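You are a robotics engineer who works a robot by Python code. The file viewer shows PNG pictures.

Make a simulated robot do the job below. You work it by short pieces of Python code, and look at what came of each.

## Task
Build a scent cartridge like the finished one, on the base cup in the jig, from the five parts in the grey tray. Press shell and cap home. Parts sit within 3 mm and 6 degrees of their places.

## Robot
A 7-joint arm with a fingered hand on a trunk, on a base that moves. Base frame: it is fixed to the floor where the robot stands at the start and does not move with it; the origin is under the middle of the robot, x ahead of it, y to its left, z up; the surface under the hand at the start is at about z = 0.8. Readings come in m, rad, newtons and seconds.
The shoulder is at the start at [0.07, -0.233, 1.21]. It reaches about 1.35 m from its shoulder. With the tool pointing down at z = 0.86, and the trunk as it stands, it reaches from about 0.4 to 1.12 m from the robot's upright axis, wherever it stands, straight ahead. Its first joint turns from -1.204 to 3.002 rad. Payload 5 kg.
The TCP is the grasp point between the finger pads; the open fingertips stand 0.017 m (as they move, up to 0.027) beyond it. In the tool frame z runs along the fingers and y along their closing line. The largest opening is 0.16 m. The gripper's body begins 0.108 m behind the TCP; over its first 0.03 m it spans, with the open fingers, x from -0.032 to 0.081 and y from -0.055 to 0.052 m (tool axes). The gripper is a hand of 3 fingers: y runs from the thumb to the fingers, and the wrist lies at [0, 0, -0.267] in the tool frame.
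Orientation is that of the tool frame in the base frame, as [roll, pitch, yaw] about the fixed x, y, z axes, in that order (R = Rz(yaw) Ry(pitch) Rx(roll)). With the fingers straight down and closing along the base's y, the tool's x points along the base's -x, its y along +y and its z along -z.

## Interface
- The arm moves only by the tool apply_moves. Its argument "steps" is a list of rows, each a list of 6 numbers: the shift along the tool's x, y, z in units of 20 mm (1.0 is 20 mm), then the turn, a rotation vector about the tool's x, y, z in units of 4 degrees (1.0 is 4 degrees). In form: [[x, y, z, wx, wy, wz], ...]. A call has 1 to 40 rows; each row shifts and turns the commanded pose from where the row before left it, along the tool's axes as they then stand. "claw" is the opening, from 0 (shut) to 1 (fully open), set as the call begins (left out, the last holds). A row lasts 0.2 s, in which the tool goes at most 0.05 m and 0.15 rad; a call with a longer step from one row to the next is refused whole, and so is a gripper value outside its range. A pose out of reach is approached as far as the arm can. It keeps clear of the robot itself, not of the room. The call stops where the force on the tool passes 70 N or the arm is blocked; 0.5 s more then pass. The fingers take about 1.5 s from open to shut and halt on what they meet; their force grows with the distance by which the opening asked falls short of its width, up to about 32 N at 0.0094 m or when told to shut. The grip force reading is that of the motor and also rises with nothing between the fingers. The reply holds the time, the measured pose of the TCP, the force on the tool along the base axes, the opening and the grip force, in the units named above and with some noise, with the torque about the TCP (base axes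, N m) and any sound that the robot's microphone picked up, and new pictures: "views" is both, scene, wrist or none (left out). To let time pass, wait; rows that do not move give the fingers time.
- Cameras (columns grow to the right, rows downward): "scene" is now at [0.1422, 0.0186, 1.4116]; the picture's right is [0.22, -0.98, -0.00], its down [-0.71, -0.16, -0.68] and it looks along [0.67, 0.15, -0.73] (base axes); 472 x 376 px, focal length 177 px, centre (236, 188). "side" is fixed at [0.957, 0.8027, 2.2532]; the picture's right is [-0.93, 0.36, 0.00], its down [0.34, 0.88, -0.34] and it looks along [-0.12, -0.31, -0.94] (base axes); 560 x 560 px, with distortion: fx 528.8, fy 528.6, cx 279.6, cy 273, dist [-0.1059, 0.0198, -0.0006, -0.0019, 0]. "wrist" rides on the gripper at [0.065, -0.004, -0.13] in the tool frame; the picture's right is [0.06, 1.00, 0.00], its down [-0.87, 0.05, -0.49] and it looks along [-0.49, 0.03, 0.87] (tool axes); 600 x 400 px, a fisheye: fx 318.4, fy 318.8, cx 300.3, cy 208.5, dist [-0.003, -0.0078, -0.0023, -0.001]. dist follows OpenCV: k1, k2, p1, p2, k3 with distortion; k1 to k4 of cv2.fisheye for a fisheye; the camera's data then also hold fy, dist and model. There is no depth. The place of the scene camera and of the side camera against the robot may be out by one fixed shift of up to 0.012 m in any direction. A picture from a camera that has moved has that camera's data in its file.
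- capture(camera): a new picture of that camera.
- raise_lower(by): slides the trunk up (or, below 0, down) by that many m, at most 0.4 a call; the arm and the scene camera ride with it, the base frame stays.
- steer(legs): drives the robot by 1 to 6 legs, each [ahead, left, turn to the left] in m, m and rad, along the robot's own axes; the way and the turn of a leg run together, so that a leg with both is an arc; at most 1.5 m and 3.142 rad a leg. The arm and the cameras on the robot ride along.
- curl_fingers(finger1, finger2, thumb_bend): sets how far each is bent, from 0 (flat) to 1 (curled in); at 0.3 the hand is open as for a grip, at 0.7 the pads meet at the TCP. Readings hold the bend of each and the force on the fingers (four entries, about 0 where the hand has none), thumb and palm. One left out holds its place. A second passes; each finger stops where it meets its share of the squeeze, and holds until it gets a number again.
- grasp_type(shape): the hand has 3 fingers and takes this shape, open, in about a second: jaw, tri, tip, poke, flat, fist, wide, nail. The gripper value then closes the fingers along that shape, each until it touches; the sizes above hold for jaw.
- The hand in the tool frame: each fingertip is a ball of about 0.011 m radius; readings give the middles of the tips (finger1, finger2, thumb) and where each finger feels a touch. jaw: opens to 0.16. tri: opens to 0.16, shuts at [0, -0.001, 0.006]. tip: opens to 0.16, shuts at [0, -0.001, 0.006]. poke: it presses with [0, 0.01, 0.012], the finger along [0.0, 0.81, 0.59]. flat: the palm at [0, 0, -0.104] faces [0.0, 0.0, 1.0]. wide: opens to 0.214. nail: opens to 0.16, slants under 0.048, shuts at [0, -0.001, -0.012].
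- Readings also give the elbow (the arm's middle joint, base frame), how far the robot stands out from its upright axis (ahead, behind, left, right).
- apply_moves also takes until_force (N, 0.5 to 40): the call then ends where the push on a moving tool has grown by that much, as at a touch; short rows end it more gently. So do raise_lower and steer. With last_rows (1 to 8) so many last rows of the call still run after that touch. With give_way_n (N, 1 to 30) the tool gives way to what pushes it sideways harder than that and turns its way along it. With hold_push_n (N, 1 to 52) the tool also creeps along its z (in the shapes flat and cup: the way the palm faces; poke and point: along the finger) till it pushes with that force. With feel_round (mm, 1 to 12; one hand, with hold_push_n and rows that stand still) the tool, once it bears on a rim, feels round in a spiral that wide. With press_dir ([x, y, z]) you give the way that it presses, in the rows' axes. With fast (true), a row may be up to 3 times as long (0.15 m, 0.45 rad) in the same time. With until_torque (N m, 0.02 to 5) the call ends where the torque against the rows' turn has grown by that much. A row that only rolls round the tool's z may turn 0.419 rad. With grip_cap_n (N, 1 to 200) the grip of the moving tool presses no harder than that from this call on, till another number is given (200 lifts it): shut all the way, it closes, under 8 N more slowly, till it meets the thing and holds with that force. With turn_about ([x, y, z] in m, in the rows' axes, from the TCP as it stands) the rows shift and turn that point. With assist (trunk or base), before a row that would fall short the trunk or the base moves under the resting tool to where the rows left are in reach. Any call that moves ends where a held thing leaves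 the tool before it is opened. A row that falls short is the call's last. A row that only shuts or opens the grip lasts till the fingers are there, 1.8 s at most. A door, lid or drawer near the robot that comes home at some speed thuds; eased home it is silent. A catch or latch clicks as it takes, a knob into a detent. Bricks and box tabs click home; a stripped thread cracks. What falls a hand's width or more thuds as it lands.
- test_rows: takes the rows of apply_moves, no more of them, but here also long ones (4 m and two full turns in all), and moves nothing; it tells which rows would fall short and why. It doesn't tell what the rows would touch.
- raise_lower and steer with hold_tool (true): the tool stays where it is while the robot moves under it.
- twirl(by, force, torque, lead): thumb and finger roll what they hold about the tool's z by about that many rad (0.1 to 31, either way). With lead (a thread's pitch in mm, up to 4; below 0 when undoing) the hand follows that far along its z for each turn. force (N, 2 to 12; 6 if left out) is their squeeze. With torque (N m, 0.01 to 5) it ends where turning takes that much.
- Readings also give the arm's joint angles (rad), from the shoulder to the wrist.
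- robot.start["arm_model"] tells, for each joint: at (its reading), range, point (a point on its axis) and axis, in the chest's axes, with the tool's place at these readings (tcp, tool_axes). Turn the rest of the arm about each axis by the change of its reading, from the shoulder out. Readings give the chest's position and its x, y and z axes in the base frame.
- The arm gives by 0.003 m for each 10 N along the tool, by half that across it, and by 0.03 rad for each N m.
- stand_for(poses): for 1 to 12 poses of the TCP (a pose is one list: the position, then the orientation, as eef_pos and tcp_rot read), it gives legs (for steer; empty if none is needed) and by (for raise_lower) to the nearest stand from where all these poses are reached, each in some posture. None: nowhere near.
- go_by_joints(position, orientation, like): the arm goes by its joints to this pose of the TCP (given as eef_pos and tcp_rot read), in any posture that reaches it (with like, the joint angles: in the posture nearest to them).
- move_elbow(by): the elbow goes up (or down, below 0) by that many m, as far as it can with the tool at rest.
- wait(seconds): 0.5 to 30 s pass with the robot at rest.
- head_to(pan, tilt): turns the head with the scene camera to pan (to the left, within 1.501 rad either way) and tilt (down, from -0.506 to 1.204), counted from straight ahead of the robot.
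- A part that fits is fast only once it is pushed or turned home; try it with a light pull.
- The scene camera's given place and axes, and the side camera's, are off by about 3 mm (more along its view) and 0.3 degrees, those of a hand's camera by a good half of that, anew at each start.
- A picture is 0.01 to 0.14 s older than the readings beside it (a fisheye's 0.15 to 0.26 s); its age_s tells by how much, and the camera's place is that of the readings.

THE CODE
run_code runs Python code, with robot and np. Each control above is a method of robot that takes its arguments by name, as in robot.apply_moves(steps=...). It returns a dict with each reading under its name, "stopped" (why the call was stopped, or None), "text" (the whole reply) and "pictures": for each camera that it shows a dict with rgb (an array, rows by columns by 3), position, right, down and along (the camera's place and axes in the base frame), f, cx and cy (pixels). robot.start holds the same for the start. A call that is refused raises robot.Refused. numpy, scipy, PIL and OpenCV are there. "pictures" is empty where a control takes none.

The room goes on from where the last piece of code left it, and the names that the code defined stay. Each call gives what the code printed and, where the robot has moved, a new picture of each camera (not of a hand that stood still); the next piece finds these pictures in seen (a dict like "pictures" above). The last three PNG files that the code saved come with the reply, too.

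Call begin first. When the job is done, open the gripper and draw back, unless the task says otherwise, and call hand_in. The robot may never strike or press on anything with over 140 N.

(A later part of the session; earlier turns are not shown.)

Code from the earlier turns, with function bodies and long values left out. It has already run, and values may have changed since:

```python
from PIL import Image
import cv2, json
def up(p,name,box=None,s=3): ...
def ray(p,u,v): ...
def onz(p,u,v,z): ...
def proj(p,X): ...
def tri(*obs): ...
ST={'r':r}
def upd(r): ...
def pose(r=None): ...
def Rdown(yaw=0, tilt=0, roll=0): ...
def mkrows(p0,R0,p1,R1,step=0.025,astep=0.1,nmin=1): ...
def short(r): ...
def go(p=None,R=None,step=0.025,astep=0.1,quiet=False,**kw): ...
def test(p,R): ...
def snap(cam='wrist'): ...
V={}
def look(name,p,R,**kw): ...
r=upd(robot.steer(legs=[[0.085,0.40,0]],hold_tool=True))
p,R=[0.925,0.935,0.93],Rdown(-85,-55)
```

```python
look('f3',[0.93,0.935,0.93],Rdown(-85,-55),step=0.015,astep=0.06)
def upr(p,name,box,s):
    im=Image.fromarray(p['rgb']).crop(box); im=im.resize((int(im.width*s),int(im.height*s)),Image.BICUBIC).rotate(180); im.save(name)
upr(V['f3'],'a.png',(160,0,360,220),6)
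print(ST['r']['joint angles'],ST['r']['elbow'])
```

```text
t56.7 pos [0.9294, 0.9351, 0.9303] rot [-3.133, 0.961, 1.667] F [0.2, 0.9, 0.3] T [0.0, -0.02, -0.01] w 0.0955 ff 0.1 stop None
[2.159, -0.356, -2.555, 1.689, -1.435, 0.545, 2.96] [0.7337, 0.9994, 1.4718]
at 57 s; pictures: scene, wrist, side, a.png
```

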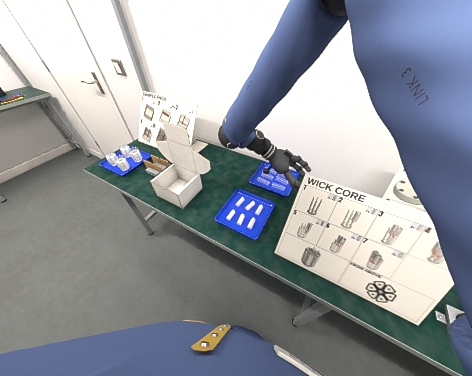

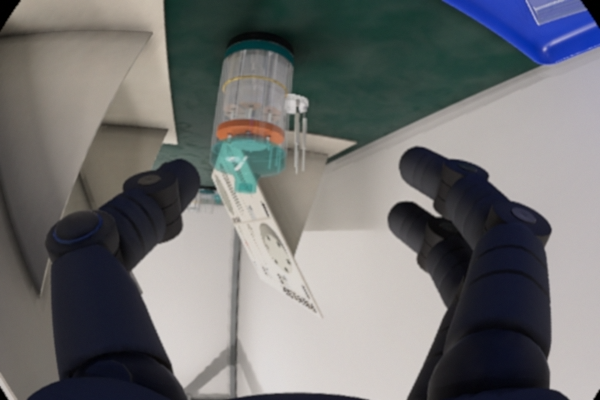

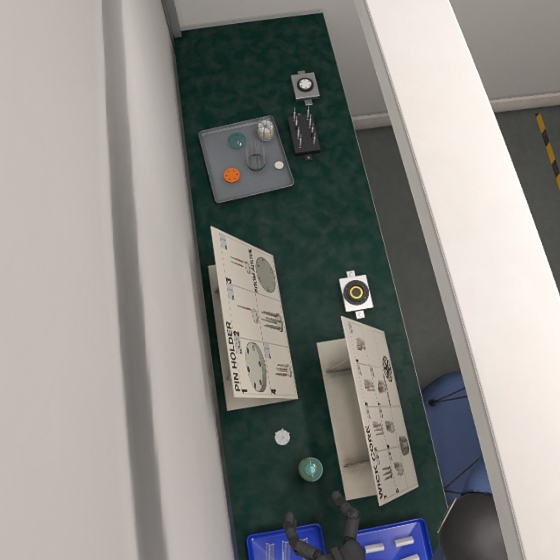

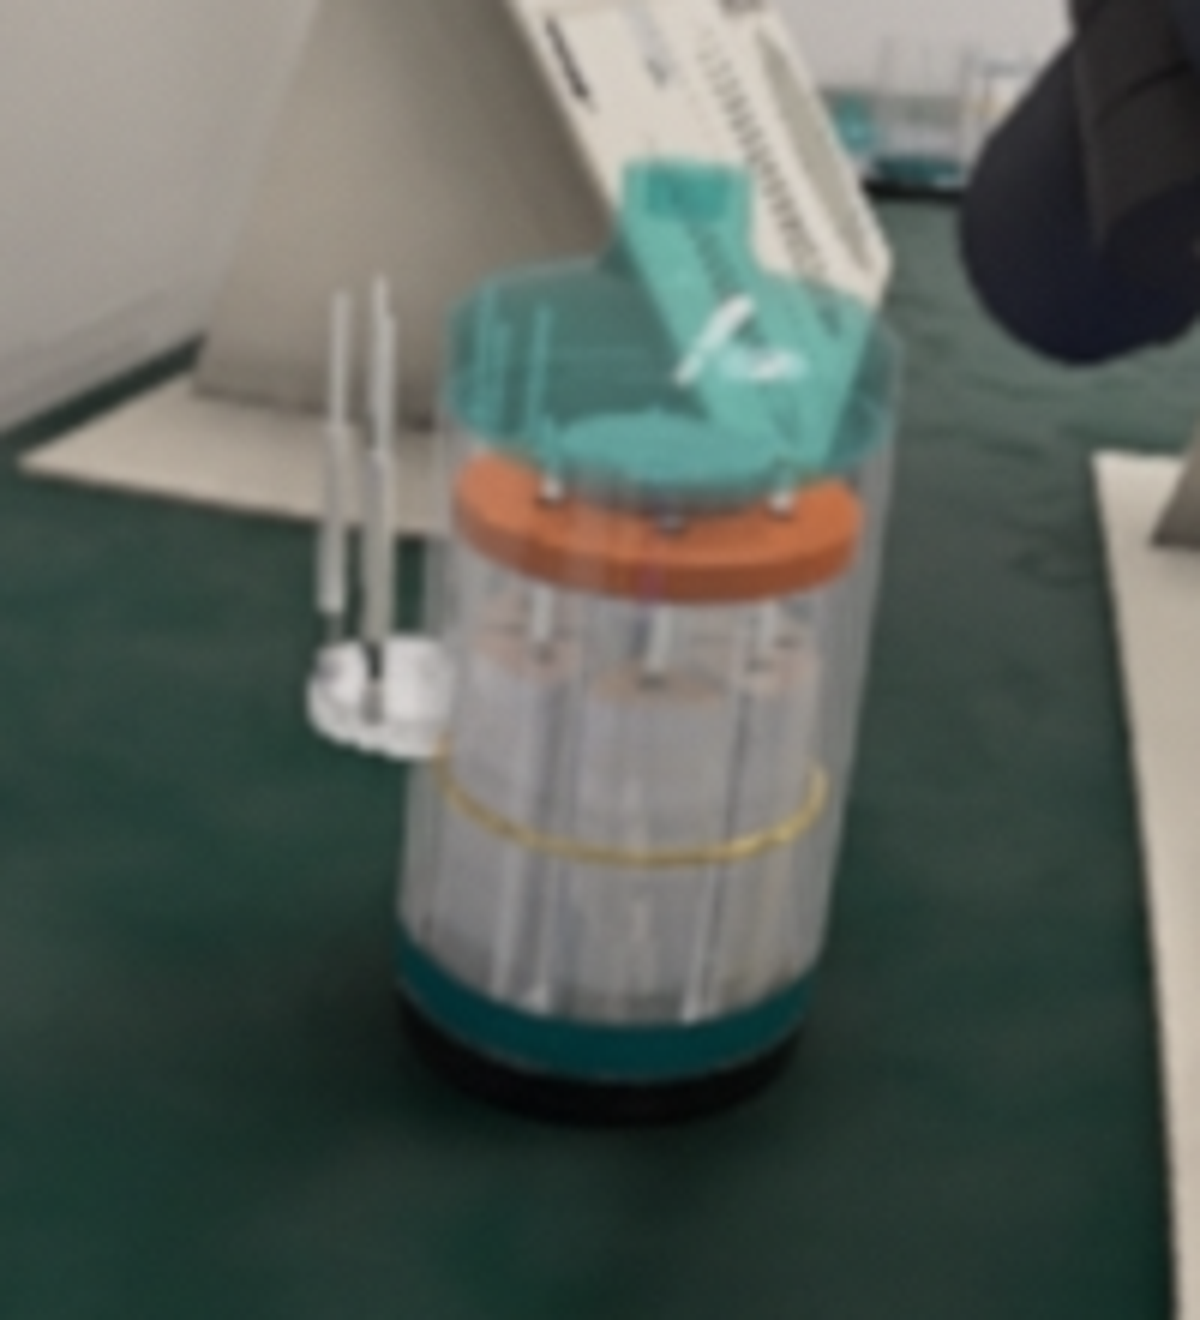

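```python
def snapn(n=5,cam='wrist'):
    L=[snap(cam) for i in range(n)]
    p=dict(L[-1]); p['rgb']=np.clip(np.mean([q['rgb'].astype(float) for q in L],0)+0.5,0,255).astype(np.uint8)
    for k in ['position','right','down','along']: p[k]=np.mean([q[k] for q in L],0)
    p['tcp']=pose(); return p
V['f3']=snapn(6)
X,e=tri((V['f2'],140+572/5,20+537/5),(V['f3'],360-665/6,220-443/6)); print(X,e)
print(tri((V['f2'],140+550/5,20+700/5),(V['f3'],360-688/6,220-168/6)))
from PIL import ImageDraw
def planeview(p,O,ex,ey,w,h,res=0.0001):
    # image with centre O, right ex, up ey
    nx,ny=int(w/res),int(h/res)
    a,b=np.meshgrid((np.arange(nx)-nx/2)*res,(ny/2-np.arange(ny))*res)
    Xs=np.array(O)+a.reshape(-1,1)*np.array(ex)+b.reshape(-1,1)*np.array(ey)
    uv=proj(p,Xs).astype(np.float32)
    return cv2.remap(p['rgb'],uv[:,0].reshape(ny,nx),uv[:,1].reshape(ny,nx),cv2.INTER_CUBIC)
def vview(p,c,zc,w=0.09,h=0.15,res=0.000125,off=0):
    d=np.array(c[:2])-p['position'][:2]; d/=np.linalg.norm(d); ex=np.array([d[1],-d[0],0])
    O=np.array([c[0]-off*d[0],c[1]-off*d[1],zc])
    im=Image.fromarray(planeview(p,O,ex,[0,0,1],w,h,res)); D=ImageDraw.Draw(im)
    for z in np.arange(np.ceil((zc-h/2)*200)/200,zc+h/2,0.005):
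        y=(h/2-(z-zc))/res; D.line([0,y,25,y],fill='red'); D.text((28,y-5),'%.3f'%z,fill='red')
    for x in np.arange(-0.04,0.0401,0.005):
        xx=(w/2+x)/res; D.line([xx,0,xx,15],fill='red'); D.text((xx-6,17),'%d'%round(x*1000),fill='red')
    return np.array(im)
Image.fromarray(np.hstack([vview(V['f3'],X,0.865),vview(V['f3'],X,0.865,off=0.027)])).save('a.png')
```

```text
[0.9    0.8522 0.8865] [0.001, 0.001]
(array([0.9001, 0.8503, 0.9202]), [0.0011, 0.0011])
at 57 s; pictures: a.png
```

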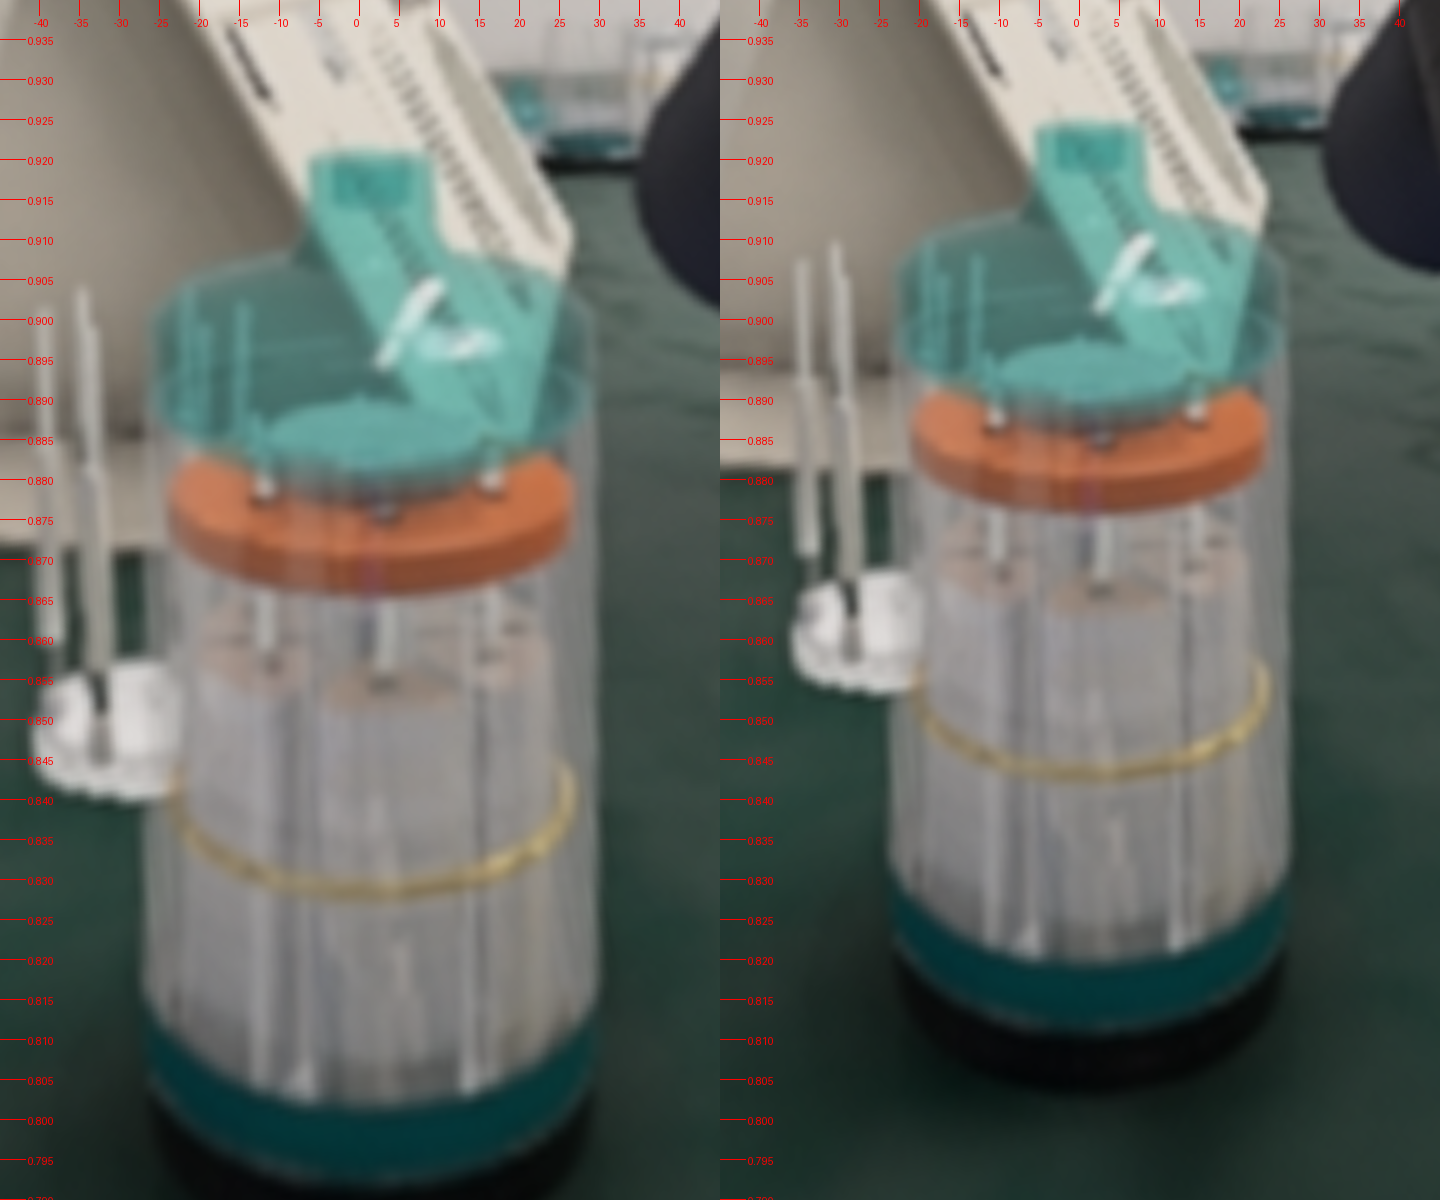

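```python
go([0.935,0.94,1.0],Rdown(-85,-40),step=0.02,astep=0.08)
go([0.94,0.95,1.16],Rdown(-85,-30))
go([0.88,0.90,1.2],Rdown(-12,0))
go([0.70,0.95,1.2],Rdown(-12,0))
print(ST['r']['joint angles'],ST['r']['elbow'],ST['r']['robot x, y, heading'])
t=robot.stand_for(poses=[[0.594,0.454,0.86,3.14,0,2.93],[0.79,-0.034,0.82,3.14,0,2.93],[0.64,-0.15,0.85,3.14,0,2.93]]); print(t['text'])
```

```text
t58.5 pos [0.936, 0.9373, 0.9982] rot [3.135, 0.7, 1.658] F [-0.6, -0.6, -0.5] T [0.01, 0.01, -0.02] w 0.0955 ff 0.1 stop None
t60.4 pos [0.9402, 0.9489, 1.1621] rot [-3.137, 0.522, 1.657] F [-0.9, -0.4, -0.7] T [0.01, 0.0, -0.01] w 0.0955 ff 0.0 stop None
t64.2 pos [0.8774, 0.9007, 1.1997] rot [3.14, 0.002, 2.936] F [0.1, -0.6, 0.1] T [0.0, -0.02, 0.0] w 0.0955 ff 0.1 stop None
t67.0 pos [0.7001, 0.9526, 1.2] rot [-3.14, 0.002, 2.926] F [0.0, 0.1, -0.1] T [0.02, -0.03, -0.02] w 0.0955 ff 0.0 stop None
[2.616, 0.517, -1.929, 2.274, -1.112, 0.801, 2.002] [0.5563, 0.539, 1.6409] [0.2154, 1.0131, 0.009]
legs: [[-0.075, -0.225, 0.0]]
by: 0.1
at 67 s; pictures: scene, wrist, side
```

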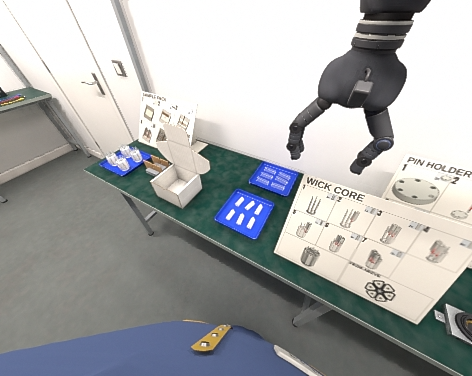

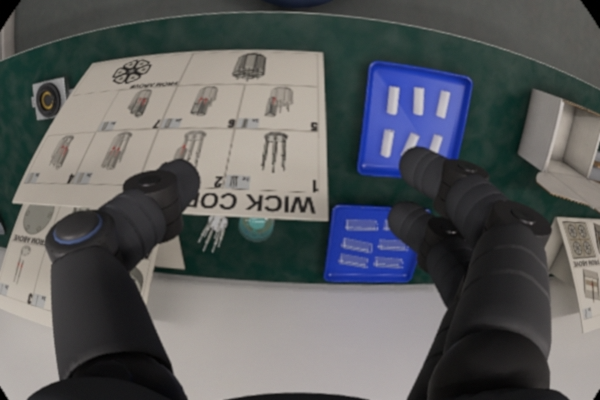

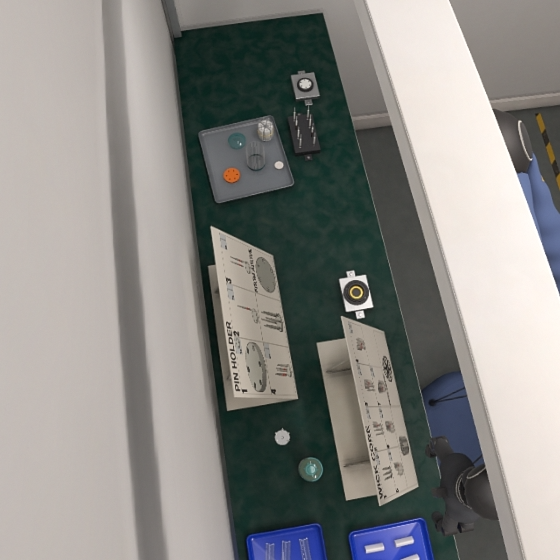

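```python
r=upd(robot.steer(legs=[[-0.171,-0.70,-0.009]])); print(r['text'])
r=upd(robot.head_to(pan=-0.15,tilt=0.85))
```

```text
time_s: 71.5
eef_pos: [0.5256, 0.2505, 1.2007]
tcp_rot: [-3.137, 0.002, 2.908]
force: [-0.4, 0.0, -0.3]
ft_torque: [0.04, -0.01, 0.04]
width: 0.0955
finger_force: 0.0
shape: jaw
bend: [0.46, 0.46, 0.47]
finger forces: [0.0, 0.0, 0.1, 0.0, 0.1, 0.0]
fingertips: [[0.0152, 0.0581, 0.007], [-0.0156, 0.058, 0.0065], [0.0003, -0.0601, 0.0053]]
joint angles: [2.615, 0.515, -1.927, 2.274, -1.112, 0.799, 2.004]
elbow: [0.3722, -0.1589, 1.6398]
trunk travel left (down, up): [-0.6, 0.34]
robot x, y, heading: [0.043, 0.3198, -0.01]
stands out: [0.544, 0.28, 0.28, 0.575]
chest position: [0.0445, 0.3176, 1.2092]
chest axes: [[0.9999, -0.0118, -0.0025], [0.0118, 0.9999, 0.0039], [0.0025, -0.0039, 1.0]]
head pan, tilt: [0.302, 0.799]
at 73 s; pictures: scene, wrist, side
```

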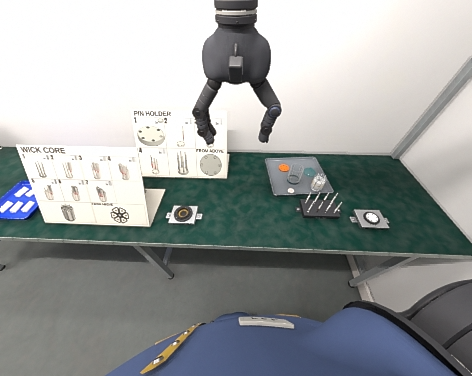

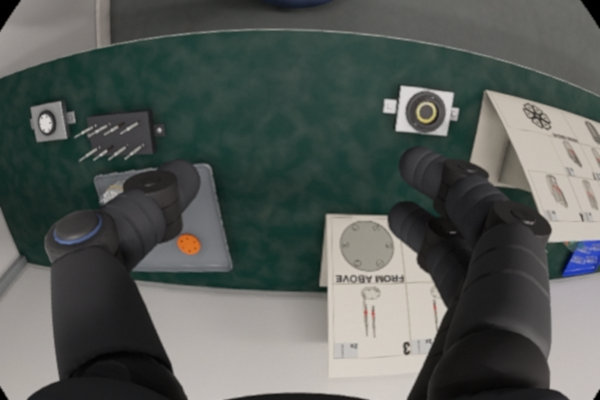

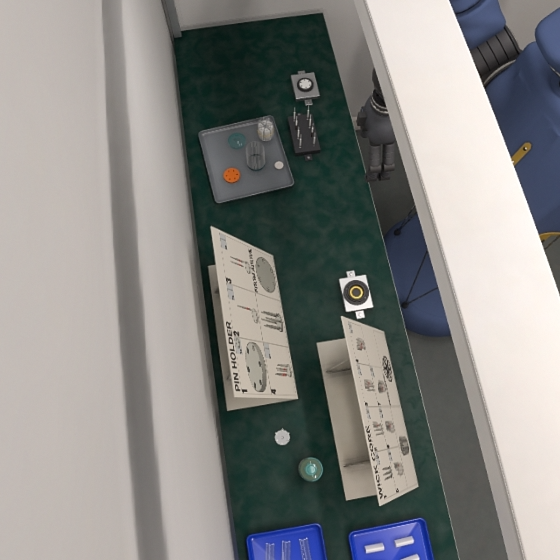

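```python
Z=[[0,0,0,0,0,0]]
def claw(w,n=3,**kw):
    return upd(robot.apply_moves(steps=Z*n,claw=float(np.clip(w/0.16,0,1)),**kw))
upd(robot.head_to(pan=-0.15,tilt=0.5))
r=upd(robot.grasp_type(shape='nail')); print(r['text'])
ims=[];ws=[]
for w in [0.08,0.06,0.05,0.04,0.028,0.0]:
    r=claw(w); r=upd(robot.wait(seconds=0.5)); print(w,r['width'],r['bend'],r['fingertips'])
    s=snap('scene'); uv=proj(s,pose()[0])[0].astype(int)
    ims.append(cv2.resize(s['rgb'][uv[1]-60:uv[1]+20,uv[0]-45:uv[0]+45],None,fx=5,fy=5,interpolation=cv2.INTER_CUBIC))
    ws.append(cv2.resize(snap()['rgb'][100:330,150:450],None,fx=2,fy=2,interpolation=cv2.INTER_CUBIC))
Image.fromarray(np.vstack([np.hstack(ims[:3]),np.hstack(ims[3:])])).save('a.png')
Image.fromarray(np.vstack([np.hstack(ws[:3]),np.hstack(ws[3:])])).save('b.png')
```

```text
time_s: 75.0
eef_pos: [0.5261, 0.2505, 1.2004]
tcp_rot: [-3.137, 0.002, 2.908]
force: [0.3, 0.5, -0.3]
ft_torque: [0.02, -0.01, 0.03]
width: 0.159
finger_force: 0.1
shape: nail
bend: [0.3, 0.3, 0.31]
finger forces: [0.0, 0.1, 0.1, 0.0, 0.0, 0.0]
fingertips: [[0.0153, 0.0896, 0.0064], [-0.015, 0.09, 0.0057], [-0.0003, -0.0901, 0.0065]]
joint angles: [2.616, 0.518, -1.927, 2.274, -1.112, 0.801, 2.002]
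elbow: [0.3719, -0.1619, 1.6402]
trunk travel left (down, up): [-0.6, 0.34]
robot x, y, heading: [0.0431, 0.3201, -0.01]
stands out: [0.545, 0.28, 0.28, 0.575]
chest position: [0.0448, 0.3192, 1.2103]
chest axes: [[0.9999, -0.0117, -0.003], [0.0117, 0.9999, 0.0031], [0.003, -0.0032, 1.0]]
head pan, tilt: [-0.148, 0.499]
0.08 0.0796 [0.5, 0.5, 0.49] [[0.0148, 0.0499, 0.0058], [-0.015, 0.0497, 0.006], [-0.0001, -0.0527, 0.0044]]
0.06 0.0607 [0.57, 0.57, 0.42] [[0.0144, 0.0405, -0.0018], [-0.0143, 0.0403, -0.0018], [-0.0001, -0.0421, -0.0039]]
0.05 0.0494 [0.61, 0.61, 0.47] [[0.0154, 0.0346, -0.0093], [-0.015, 0.035, -0.0099], [0.0001, -0.0374, -0.0117]]
0.04 0.041 [0.64, 0.64, 0.5] [[0.0141, 0.0308, -0.0122], [-0.0151, 0.0319, -0.0114], [0.0004, -0.0322, -0.0128]]
0.028 0.0266 [0.68, 0.68, 0.53] [[0.0152, 0.0242, -0.0117], [-0.015, 0.0237, -0.0112], [-0.0001, -0.0266, -0.0133]]
0.0 0.0 [0.77, 0.77, 0.86] [[0.0149, 0.0026, -0.013], [-0.0154, 0.0033, -0.0121], [0.0005, -0.0055, -0.0159]]
at 88 s; pictures: scene, wrist, side, a.png, b.png
```

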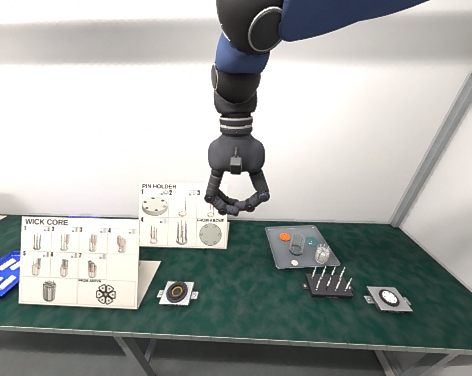

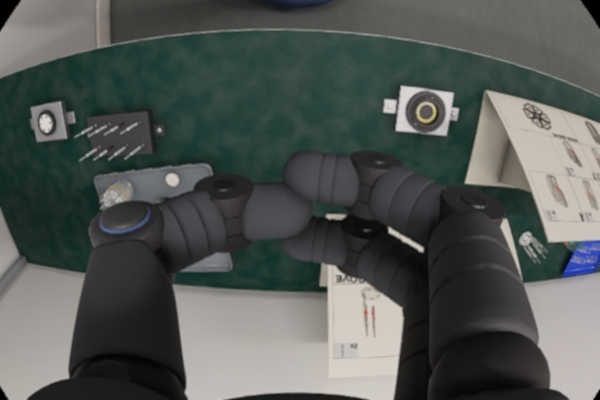

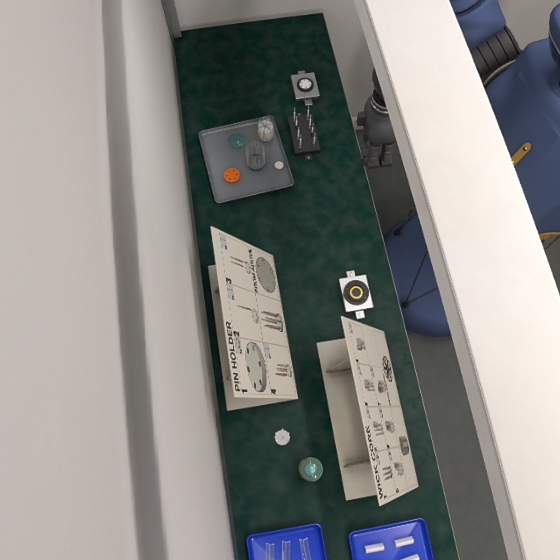

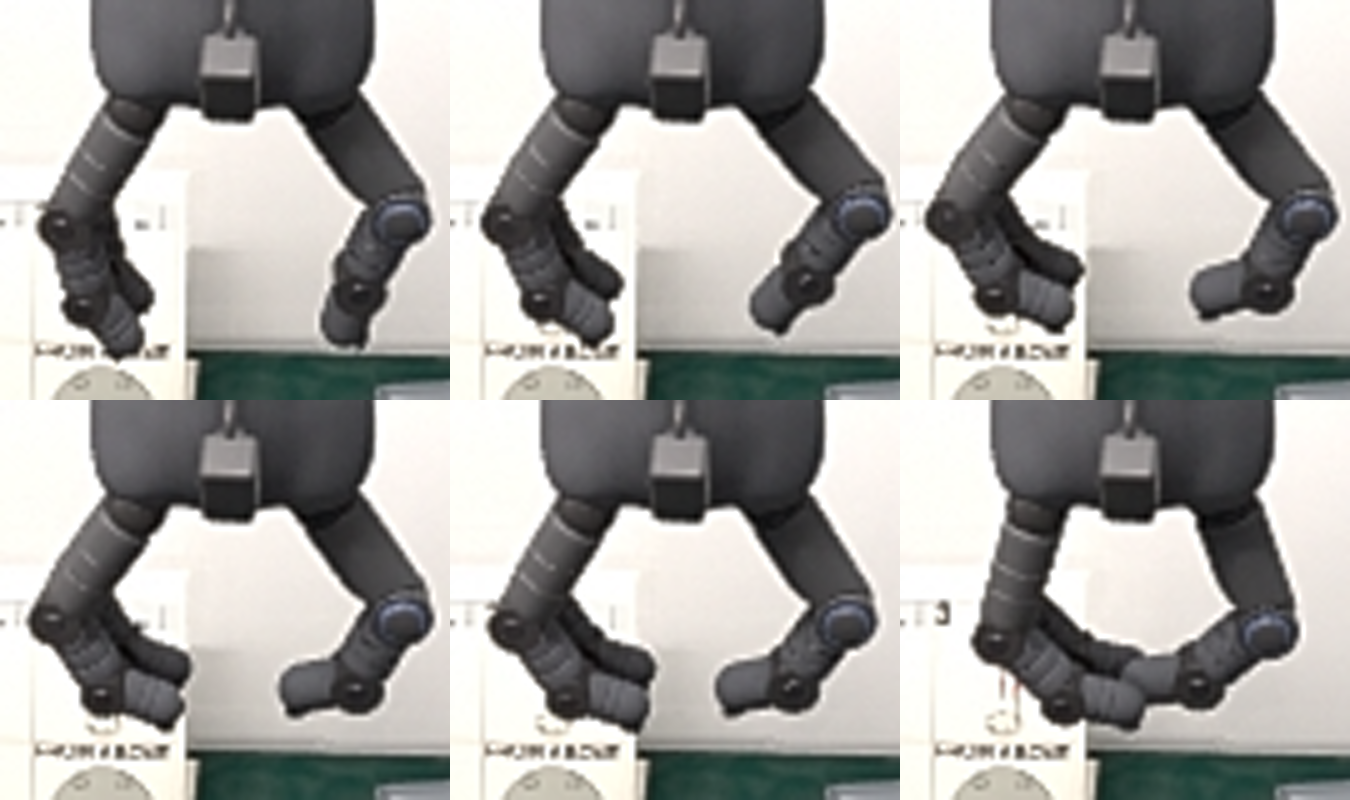

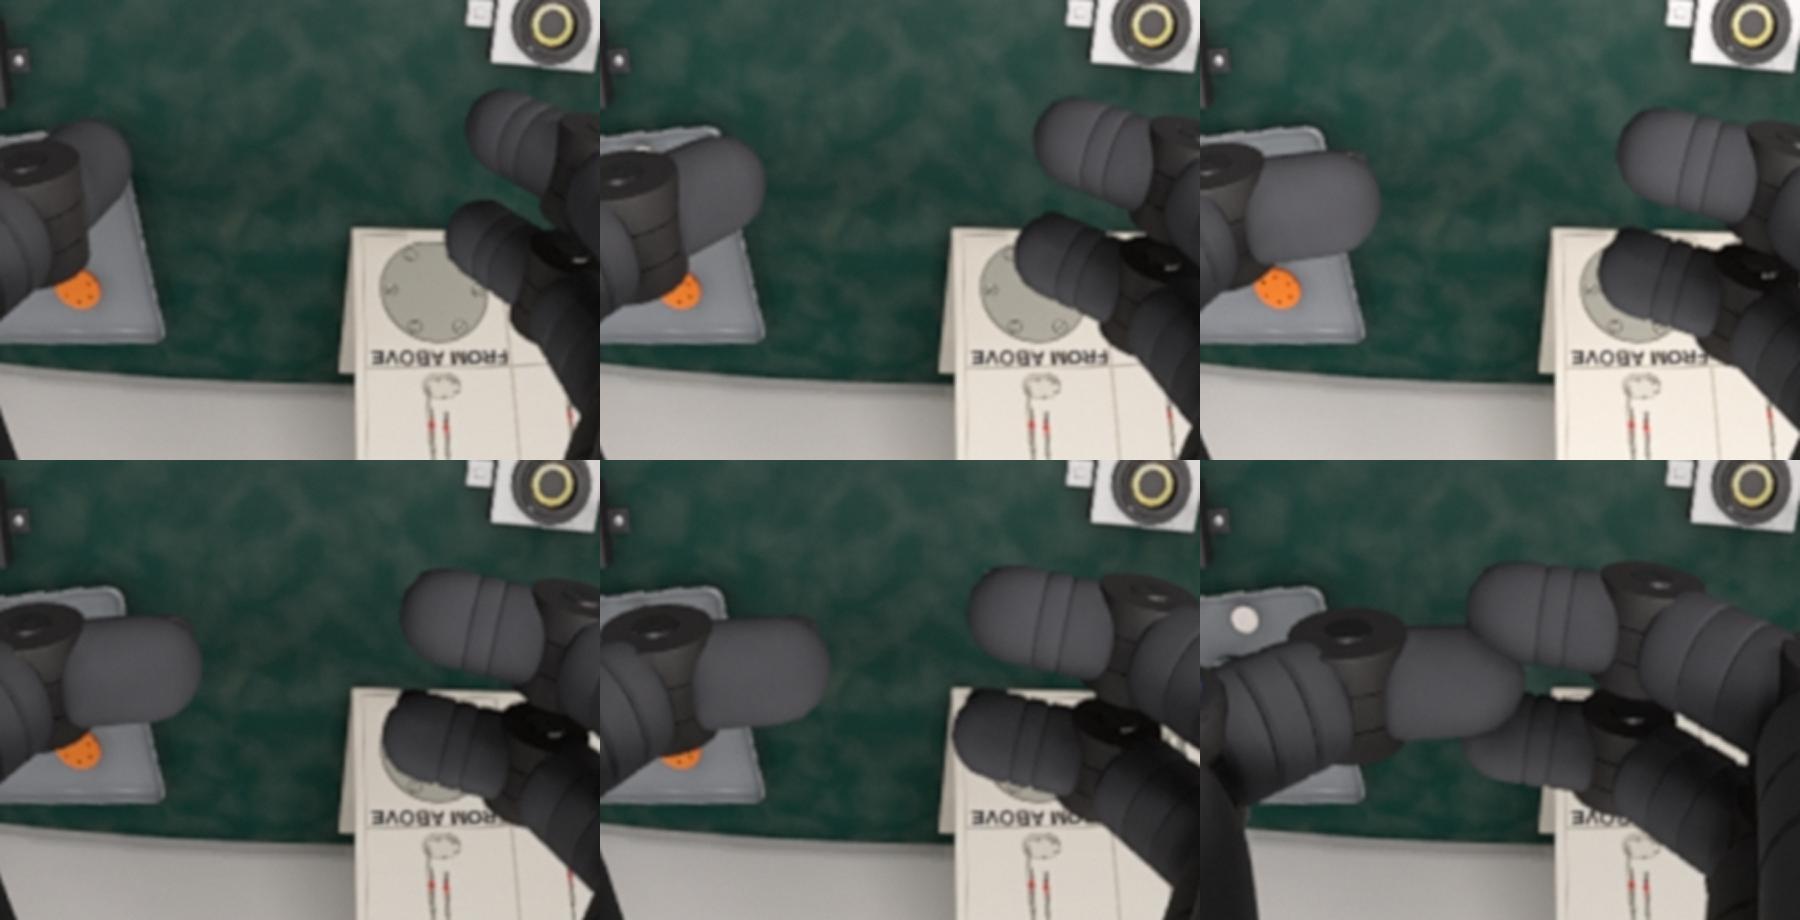

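```python
upd(robot.grasp_type(shape='jaw')); upd(robot.head_to(pan=-0.15,tilt=0.8))
go([0.66,0.05,1.05],Rdown(-12,0))
def look(name,p=None,R=None,n=5,**kw):
    if p is not None or R is not None: go(p,R,**kw)
    upd(robot.wait(seconds=1.0)); V[name]=snapn(n); return V[name]
look('k1',[0.79,-0.05,0.95],Rdown(-12,0))
for i in range(6):
    q=robot.capture(camera='wrist'); p=q['pictures']['wrist']; print(p['position'],p['along'],q.get('eef_pos'),q.get('tcp_rot'),q.get('time_s'))
for i in range(5):
    q=upd(robot.wait(seconds=0.5)); print(q['eef_pos'],q['tcp_rot'],q['force'])
up(V['k1'],'a.png',(100,0,500,300),4)
```

```text
t95.0 pos [0.6594, 0.0477, 1.0483] rot [3.14, -0.003, 2.927] F [-0.2, -0.1, 0.3] T [0.0, 0.01, 0.02] w 0.1594 ff 0.2 stop None
t97.5 pos [0.7943, -0.0462, 0.9521] rot [3.138, -0.003, 2.936] F [-0.1, 0.1, 0.1] T [-0.01, 0.03, -0.01] w 0.1594 ff 0.0 stop None
[ 0.729  -0.0371  1.0818] [ 0.486  -0.0703 -0.8712] None None None
[ 0.729  -0.0371  1.0818] [ 0.486  -0.0703 -0.8712] None None None
[ 0.729  -0.0371  1.0818] [ 0.486  -0.0703 -0.8712] None None None
[ 0.729  -0.0371  1.0818] [ 0.486  -0.0703 -0.8712] None None None
[ 0.729  -0.0371  1.0818] [ 0.486  -0.0703 -0.8712] None None None
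[ 0.729  -0.0371  1.0818] [ 0.486  -0.0703 -0.8712] None None None
[0.794, -0.0461, 0.9521] [3.138, -0.003, 2.936] [-0.1, -0.2, -0.2]
[0.794, -0.0461, 0.9521] [3.138, -0.003, 2.936] [0.5, -0.1, -0.5]
[0.794, -0.0461, 0.9521] [3.138, -0.003, 2.936] [0.0, -0.6, 0.6]
[0.794, -0.0461, 0.9521] [3.138, -0.003, 2.936] [1.1, 0.0, 0.3]
[0.794, -0.0461, 0.9521] [3.138, -0.003, 2.936] [0.3, 0.6, 0.4]
at 101 s; pictures: scene, wrist, side, a.png
```

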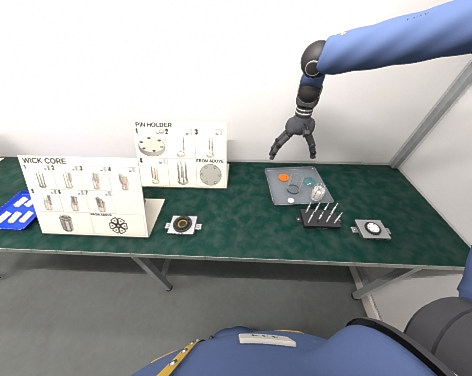

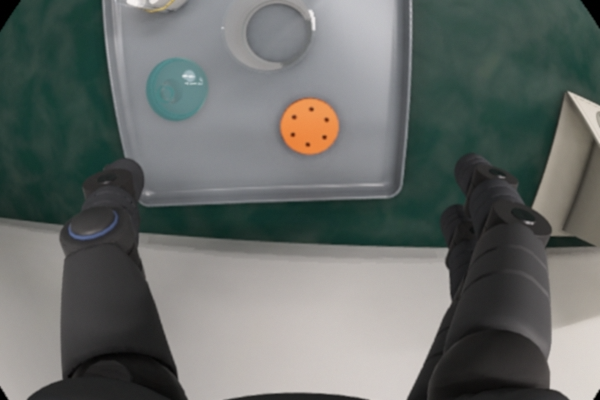

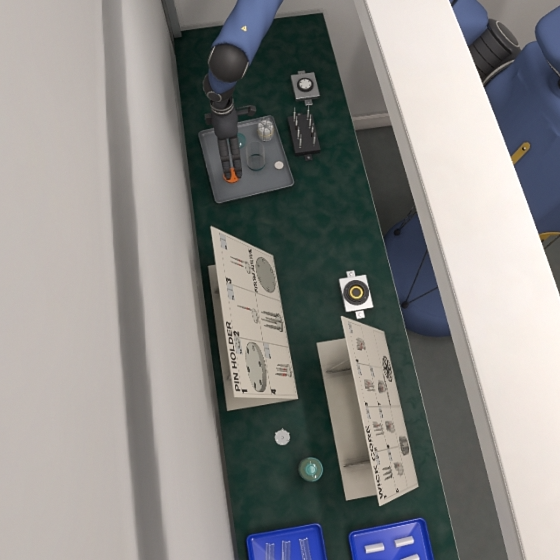

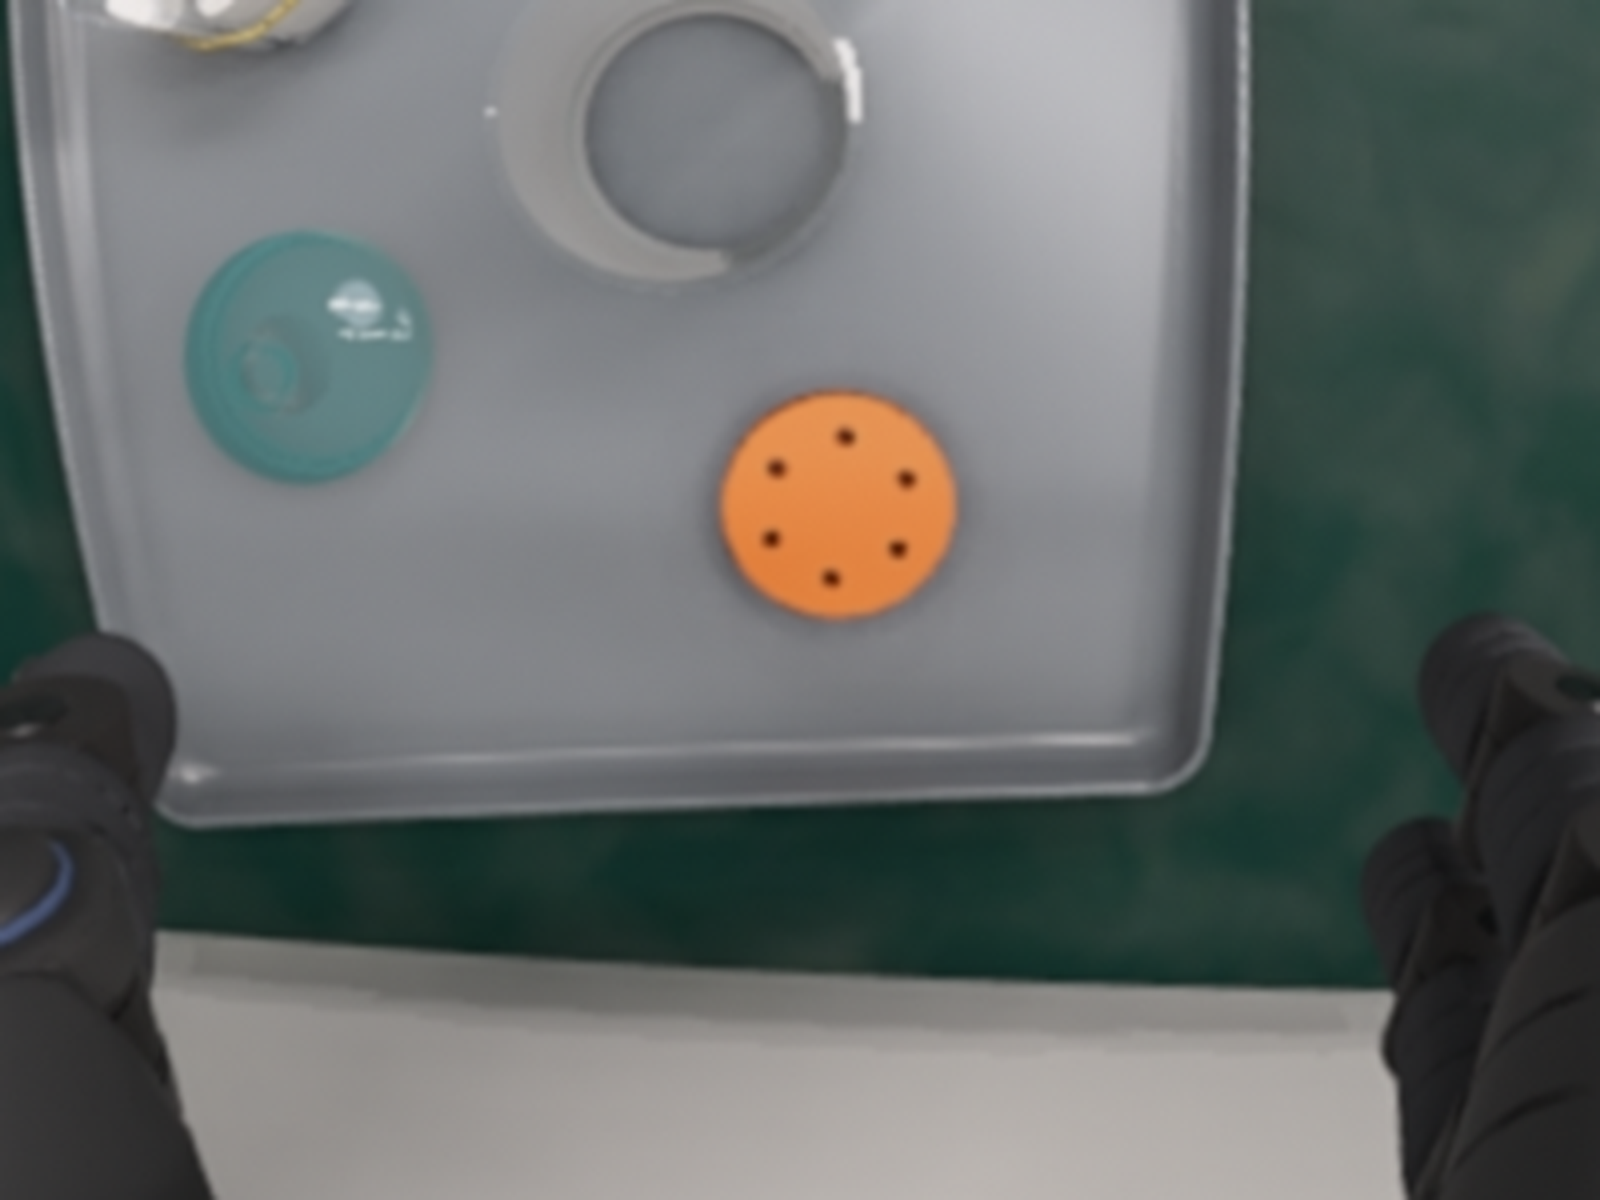

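```python
views=[('k2',[0.75,-0.03,0.96],Rdown(-55,0)),('k3',[0.72,-0.07,0.97],Rdown(-95,0)),('k4',[0.70,-0.09,0.95],Rdown(-45,-20)),
       ('k5',[0.73,-0.08,0.95],Rdown(-12,15)),('k6',[0.73,-0.06,0.96],Rdown(35,0)),('k7',[0.71,-0.05,0.97],Rdown(70,0)),('k8',[0.69,-0.06,0.95],Rdown(25,-20))]
for n,p,R in views:
    p0,R0=pose(); t=robot.test_rows(steps=mkrows(p0,R0,p,R,0.04,0.14))
    if not t['text'].startswith('every'): print(n,t['text']); continue
    look(n,p,R); print(ST['r']['joint angles'])
ks=[k for k in V if k[0]=='k']
ims=[V[k]['rgb'] for k in ks]
while len(ims)%3: ims.append(ims[0]*0)
Image.fromarray(np.vstack([np.hstack(ims[i:i+3]) for i in range(0,len(ims),3)])).save('a.png')
```

```text
t103.8 pos [0.7492, -0.0313, 0.9606] rot [3.137, 0.006, 2.189] F [0.0, -0.3, 0.5] T [0.0, 0.01, -0.01] w 0.1594 ff 0.1 stop None
[2.199, 0.845, -2.22, 1.953, -1.278, 0.304, 1.962]
t106.8 pos [0.7198, -0.0692, 0.969] rot [-3.136, 0.004, 1.479] F [0.4, -0.1, -0.2] T [-0.03, -0.03, 0.01] w 0.1594 ff 0.0 stop None
[2.22, 0.935, -2.197, 1.988, -1.353, 0.3, 2.616]
t110.1 pos [0.6999, -0.0884, 0.9509] rot [-3.139, 0.355, 2.359] F [0.1, 0.1, -0.3] T [0.03, -0.03, 0.02] w 0.1594 ff 0.1 stop None
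[2.276, 0.909, -2.285, 2.222, -1.367, -0.08, 1.969]
t113.4 pos [0.7286, -0.0798, 0.9506] rot [3.137, -0.265, 2.941] F [-0.4, -0.1, -0.8] T [0.01, -0.01, 0.0] w 0.1594 ff 0.0 stop None
[2.171, 0.819, -2.295, 1.77, -1.384, 0.562, 0.99]
t116.5 pos [0.7318, -0.059, 0.9608] rot [3.142, -0.002, -2.531] F [-0.3, 0.1, 0.0] T [0.0, -0.02, 0.01] w 0.1594 ff 0.1 stop None
[2.276, 0.869, -2.325, 1.976, -1.236, 0.323, 0.374]
t119.4 pos [0.7114, -0.0498, 0.9685] rot [-3.136, 0.0, -1.915] F [-0.4, 0.2, 0.7] T [0.01, 0.02, 0.0] w 0.1594 ff 0.0 stop None
[2.334, 0.866, -2.363, 2.039, -1.213, 0.332, -0.194]
t122.5 pos [0.6867, -0.0607, 0.9488] rot [-3.141, 0.35, -2.709] F [0.1, -0.2, 0.0] T [0.01, 0.02, 0.01] w 0.1594 ff 0.1 stop None
[2.227, 1.21, -2.166, 2.248, -1.161, -0.002, 0.562]
at 124 s; pictures: scene, wrist, side, a.png
```

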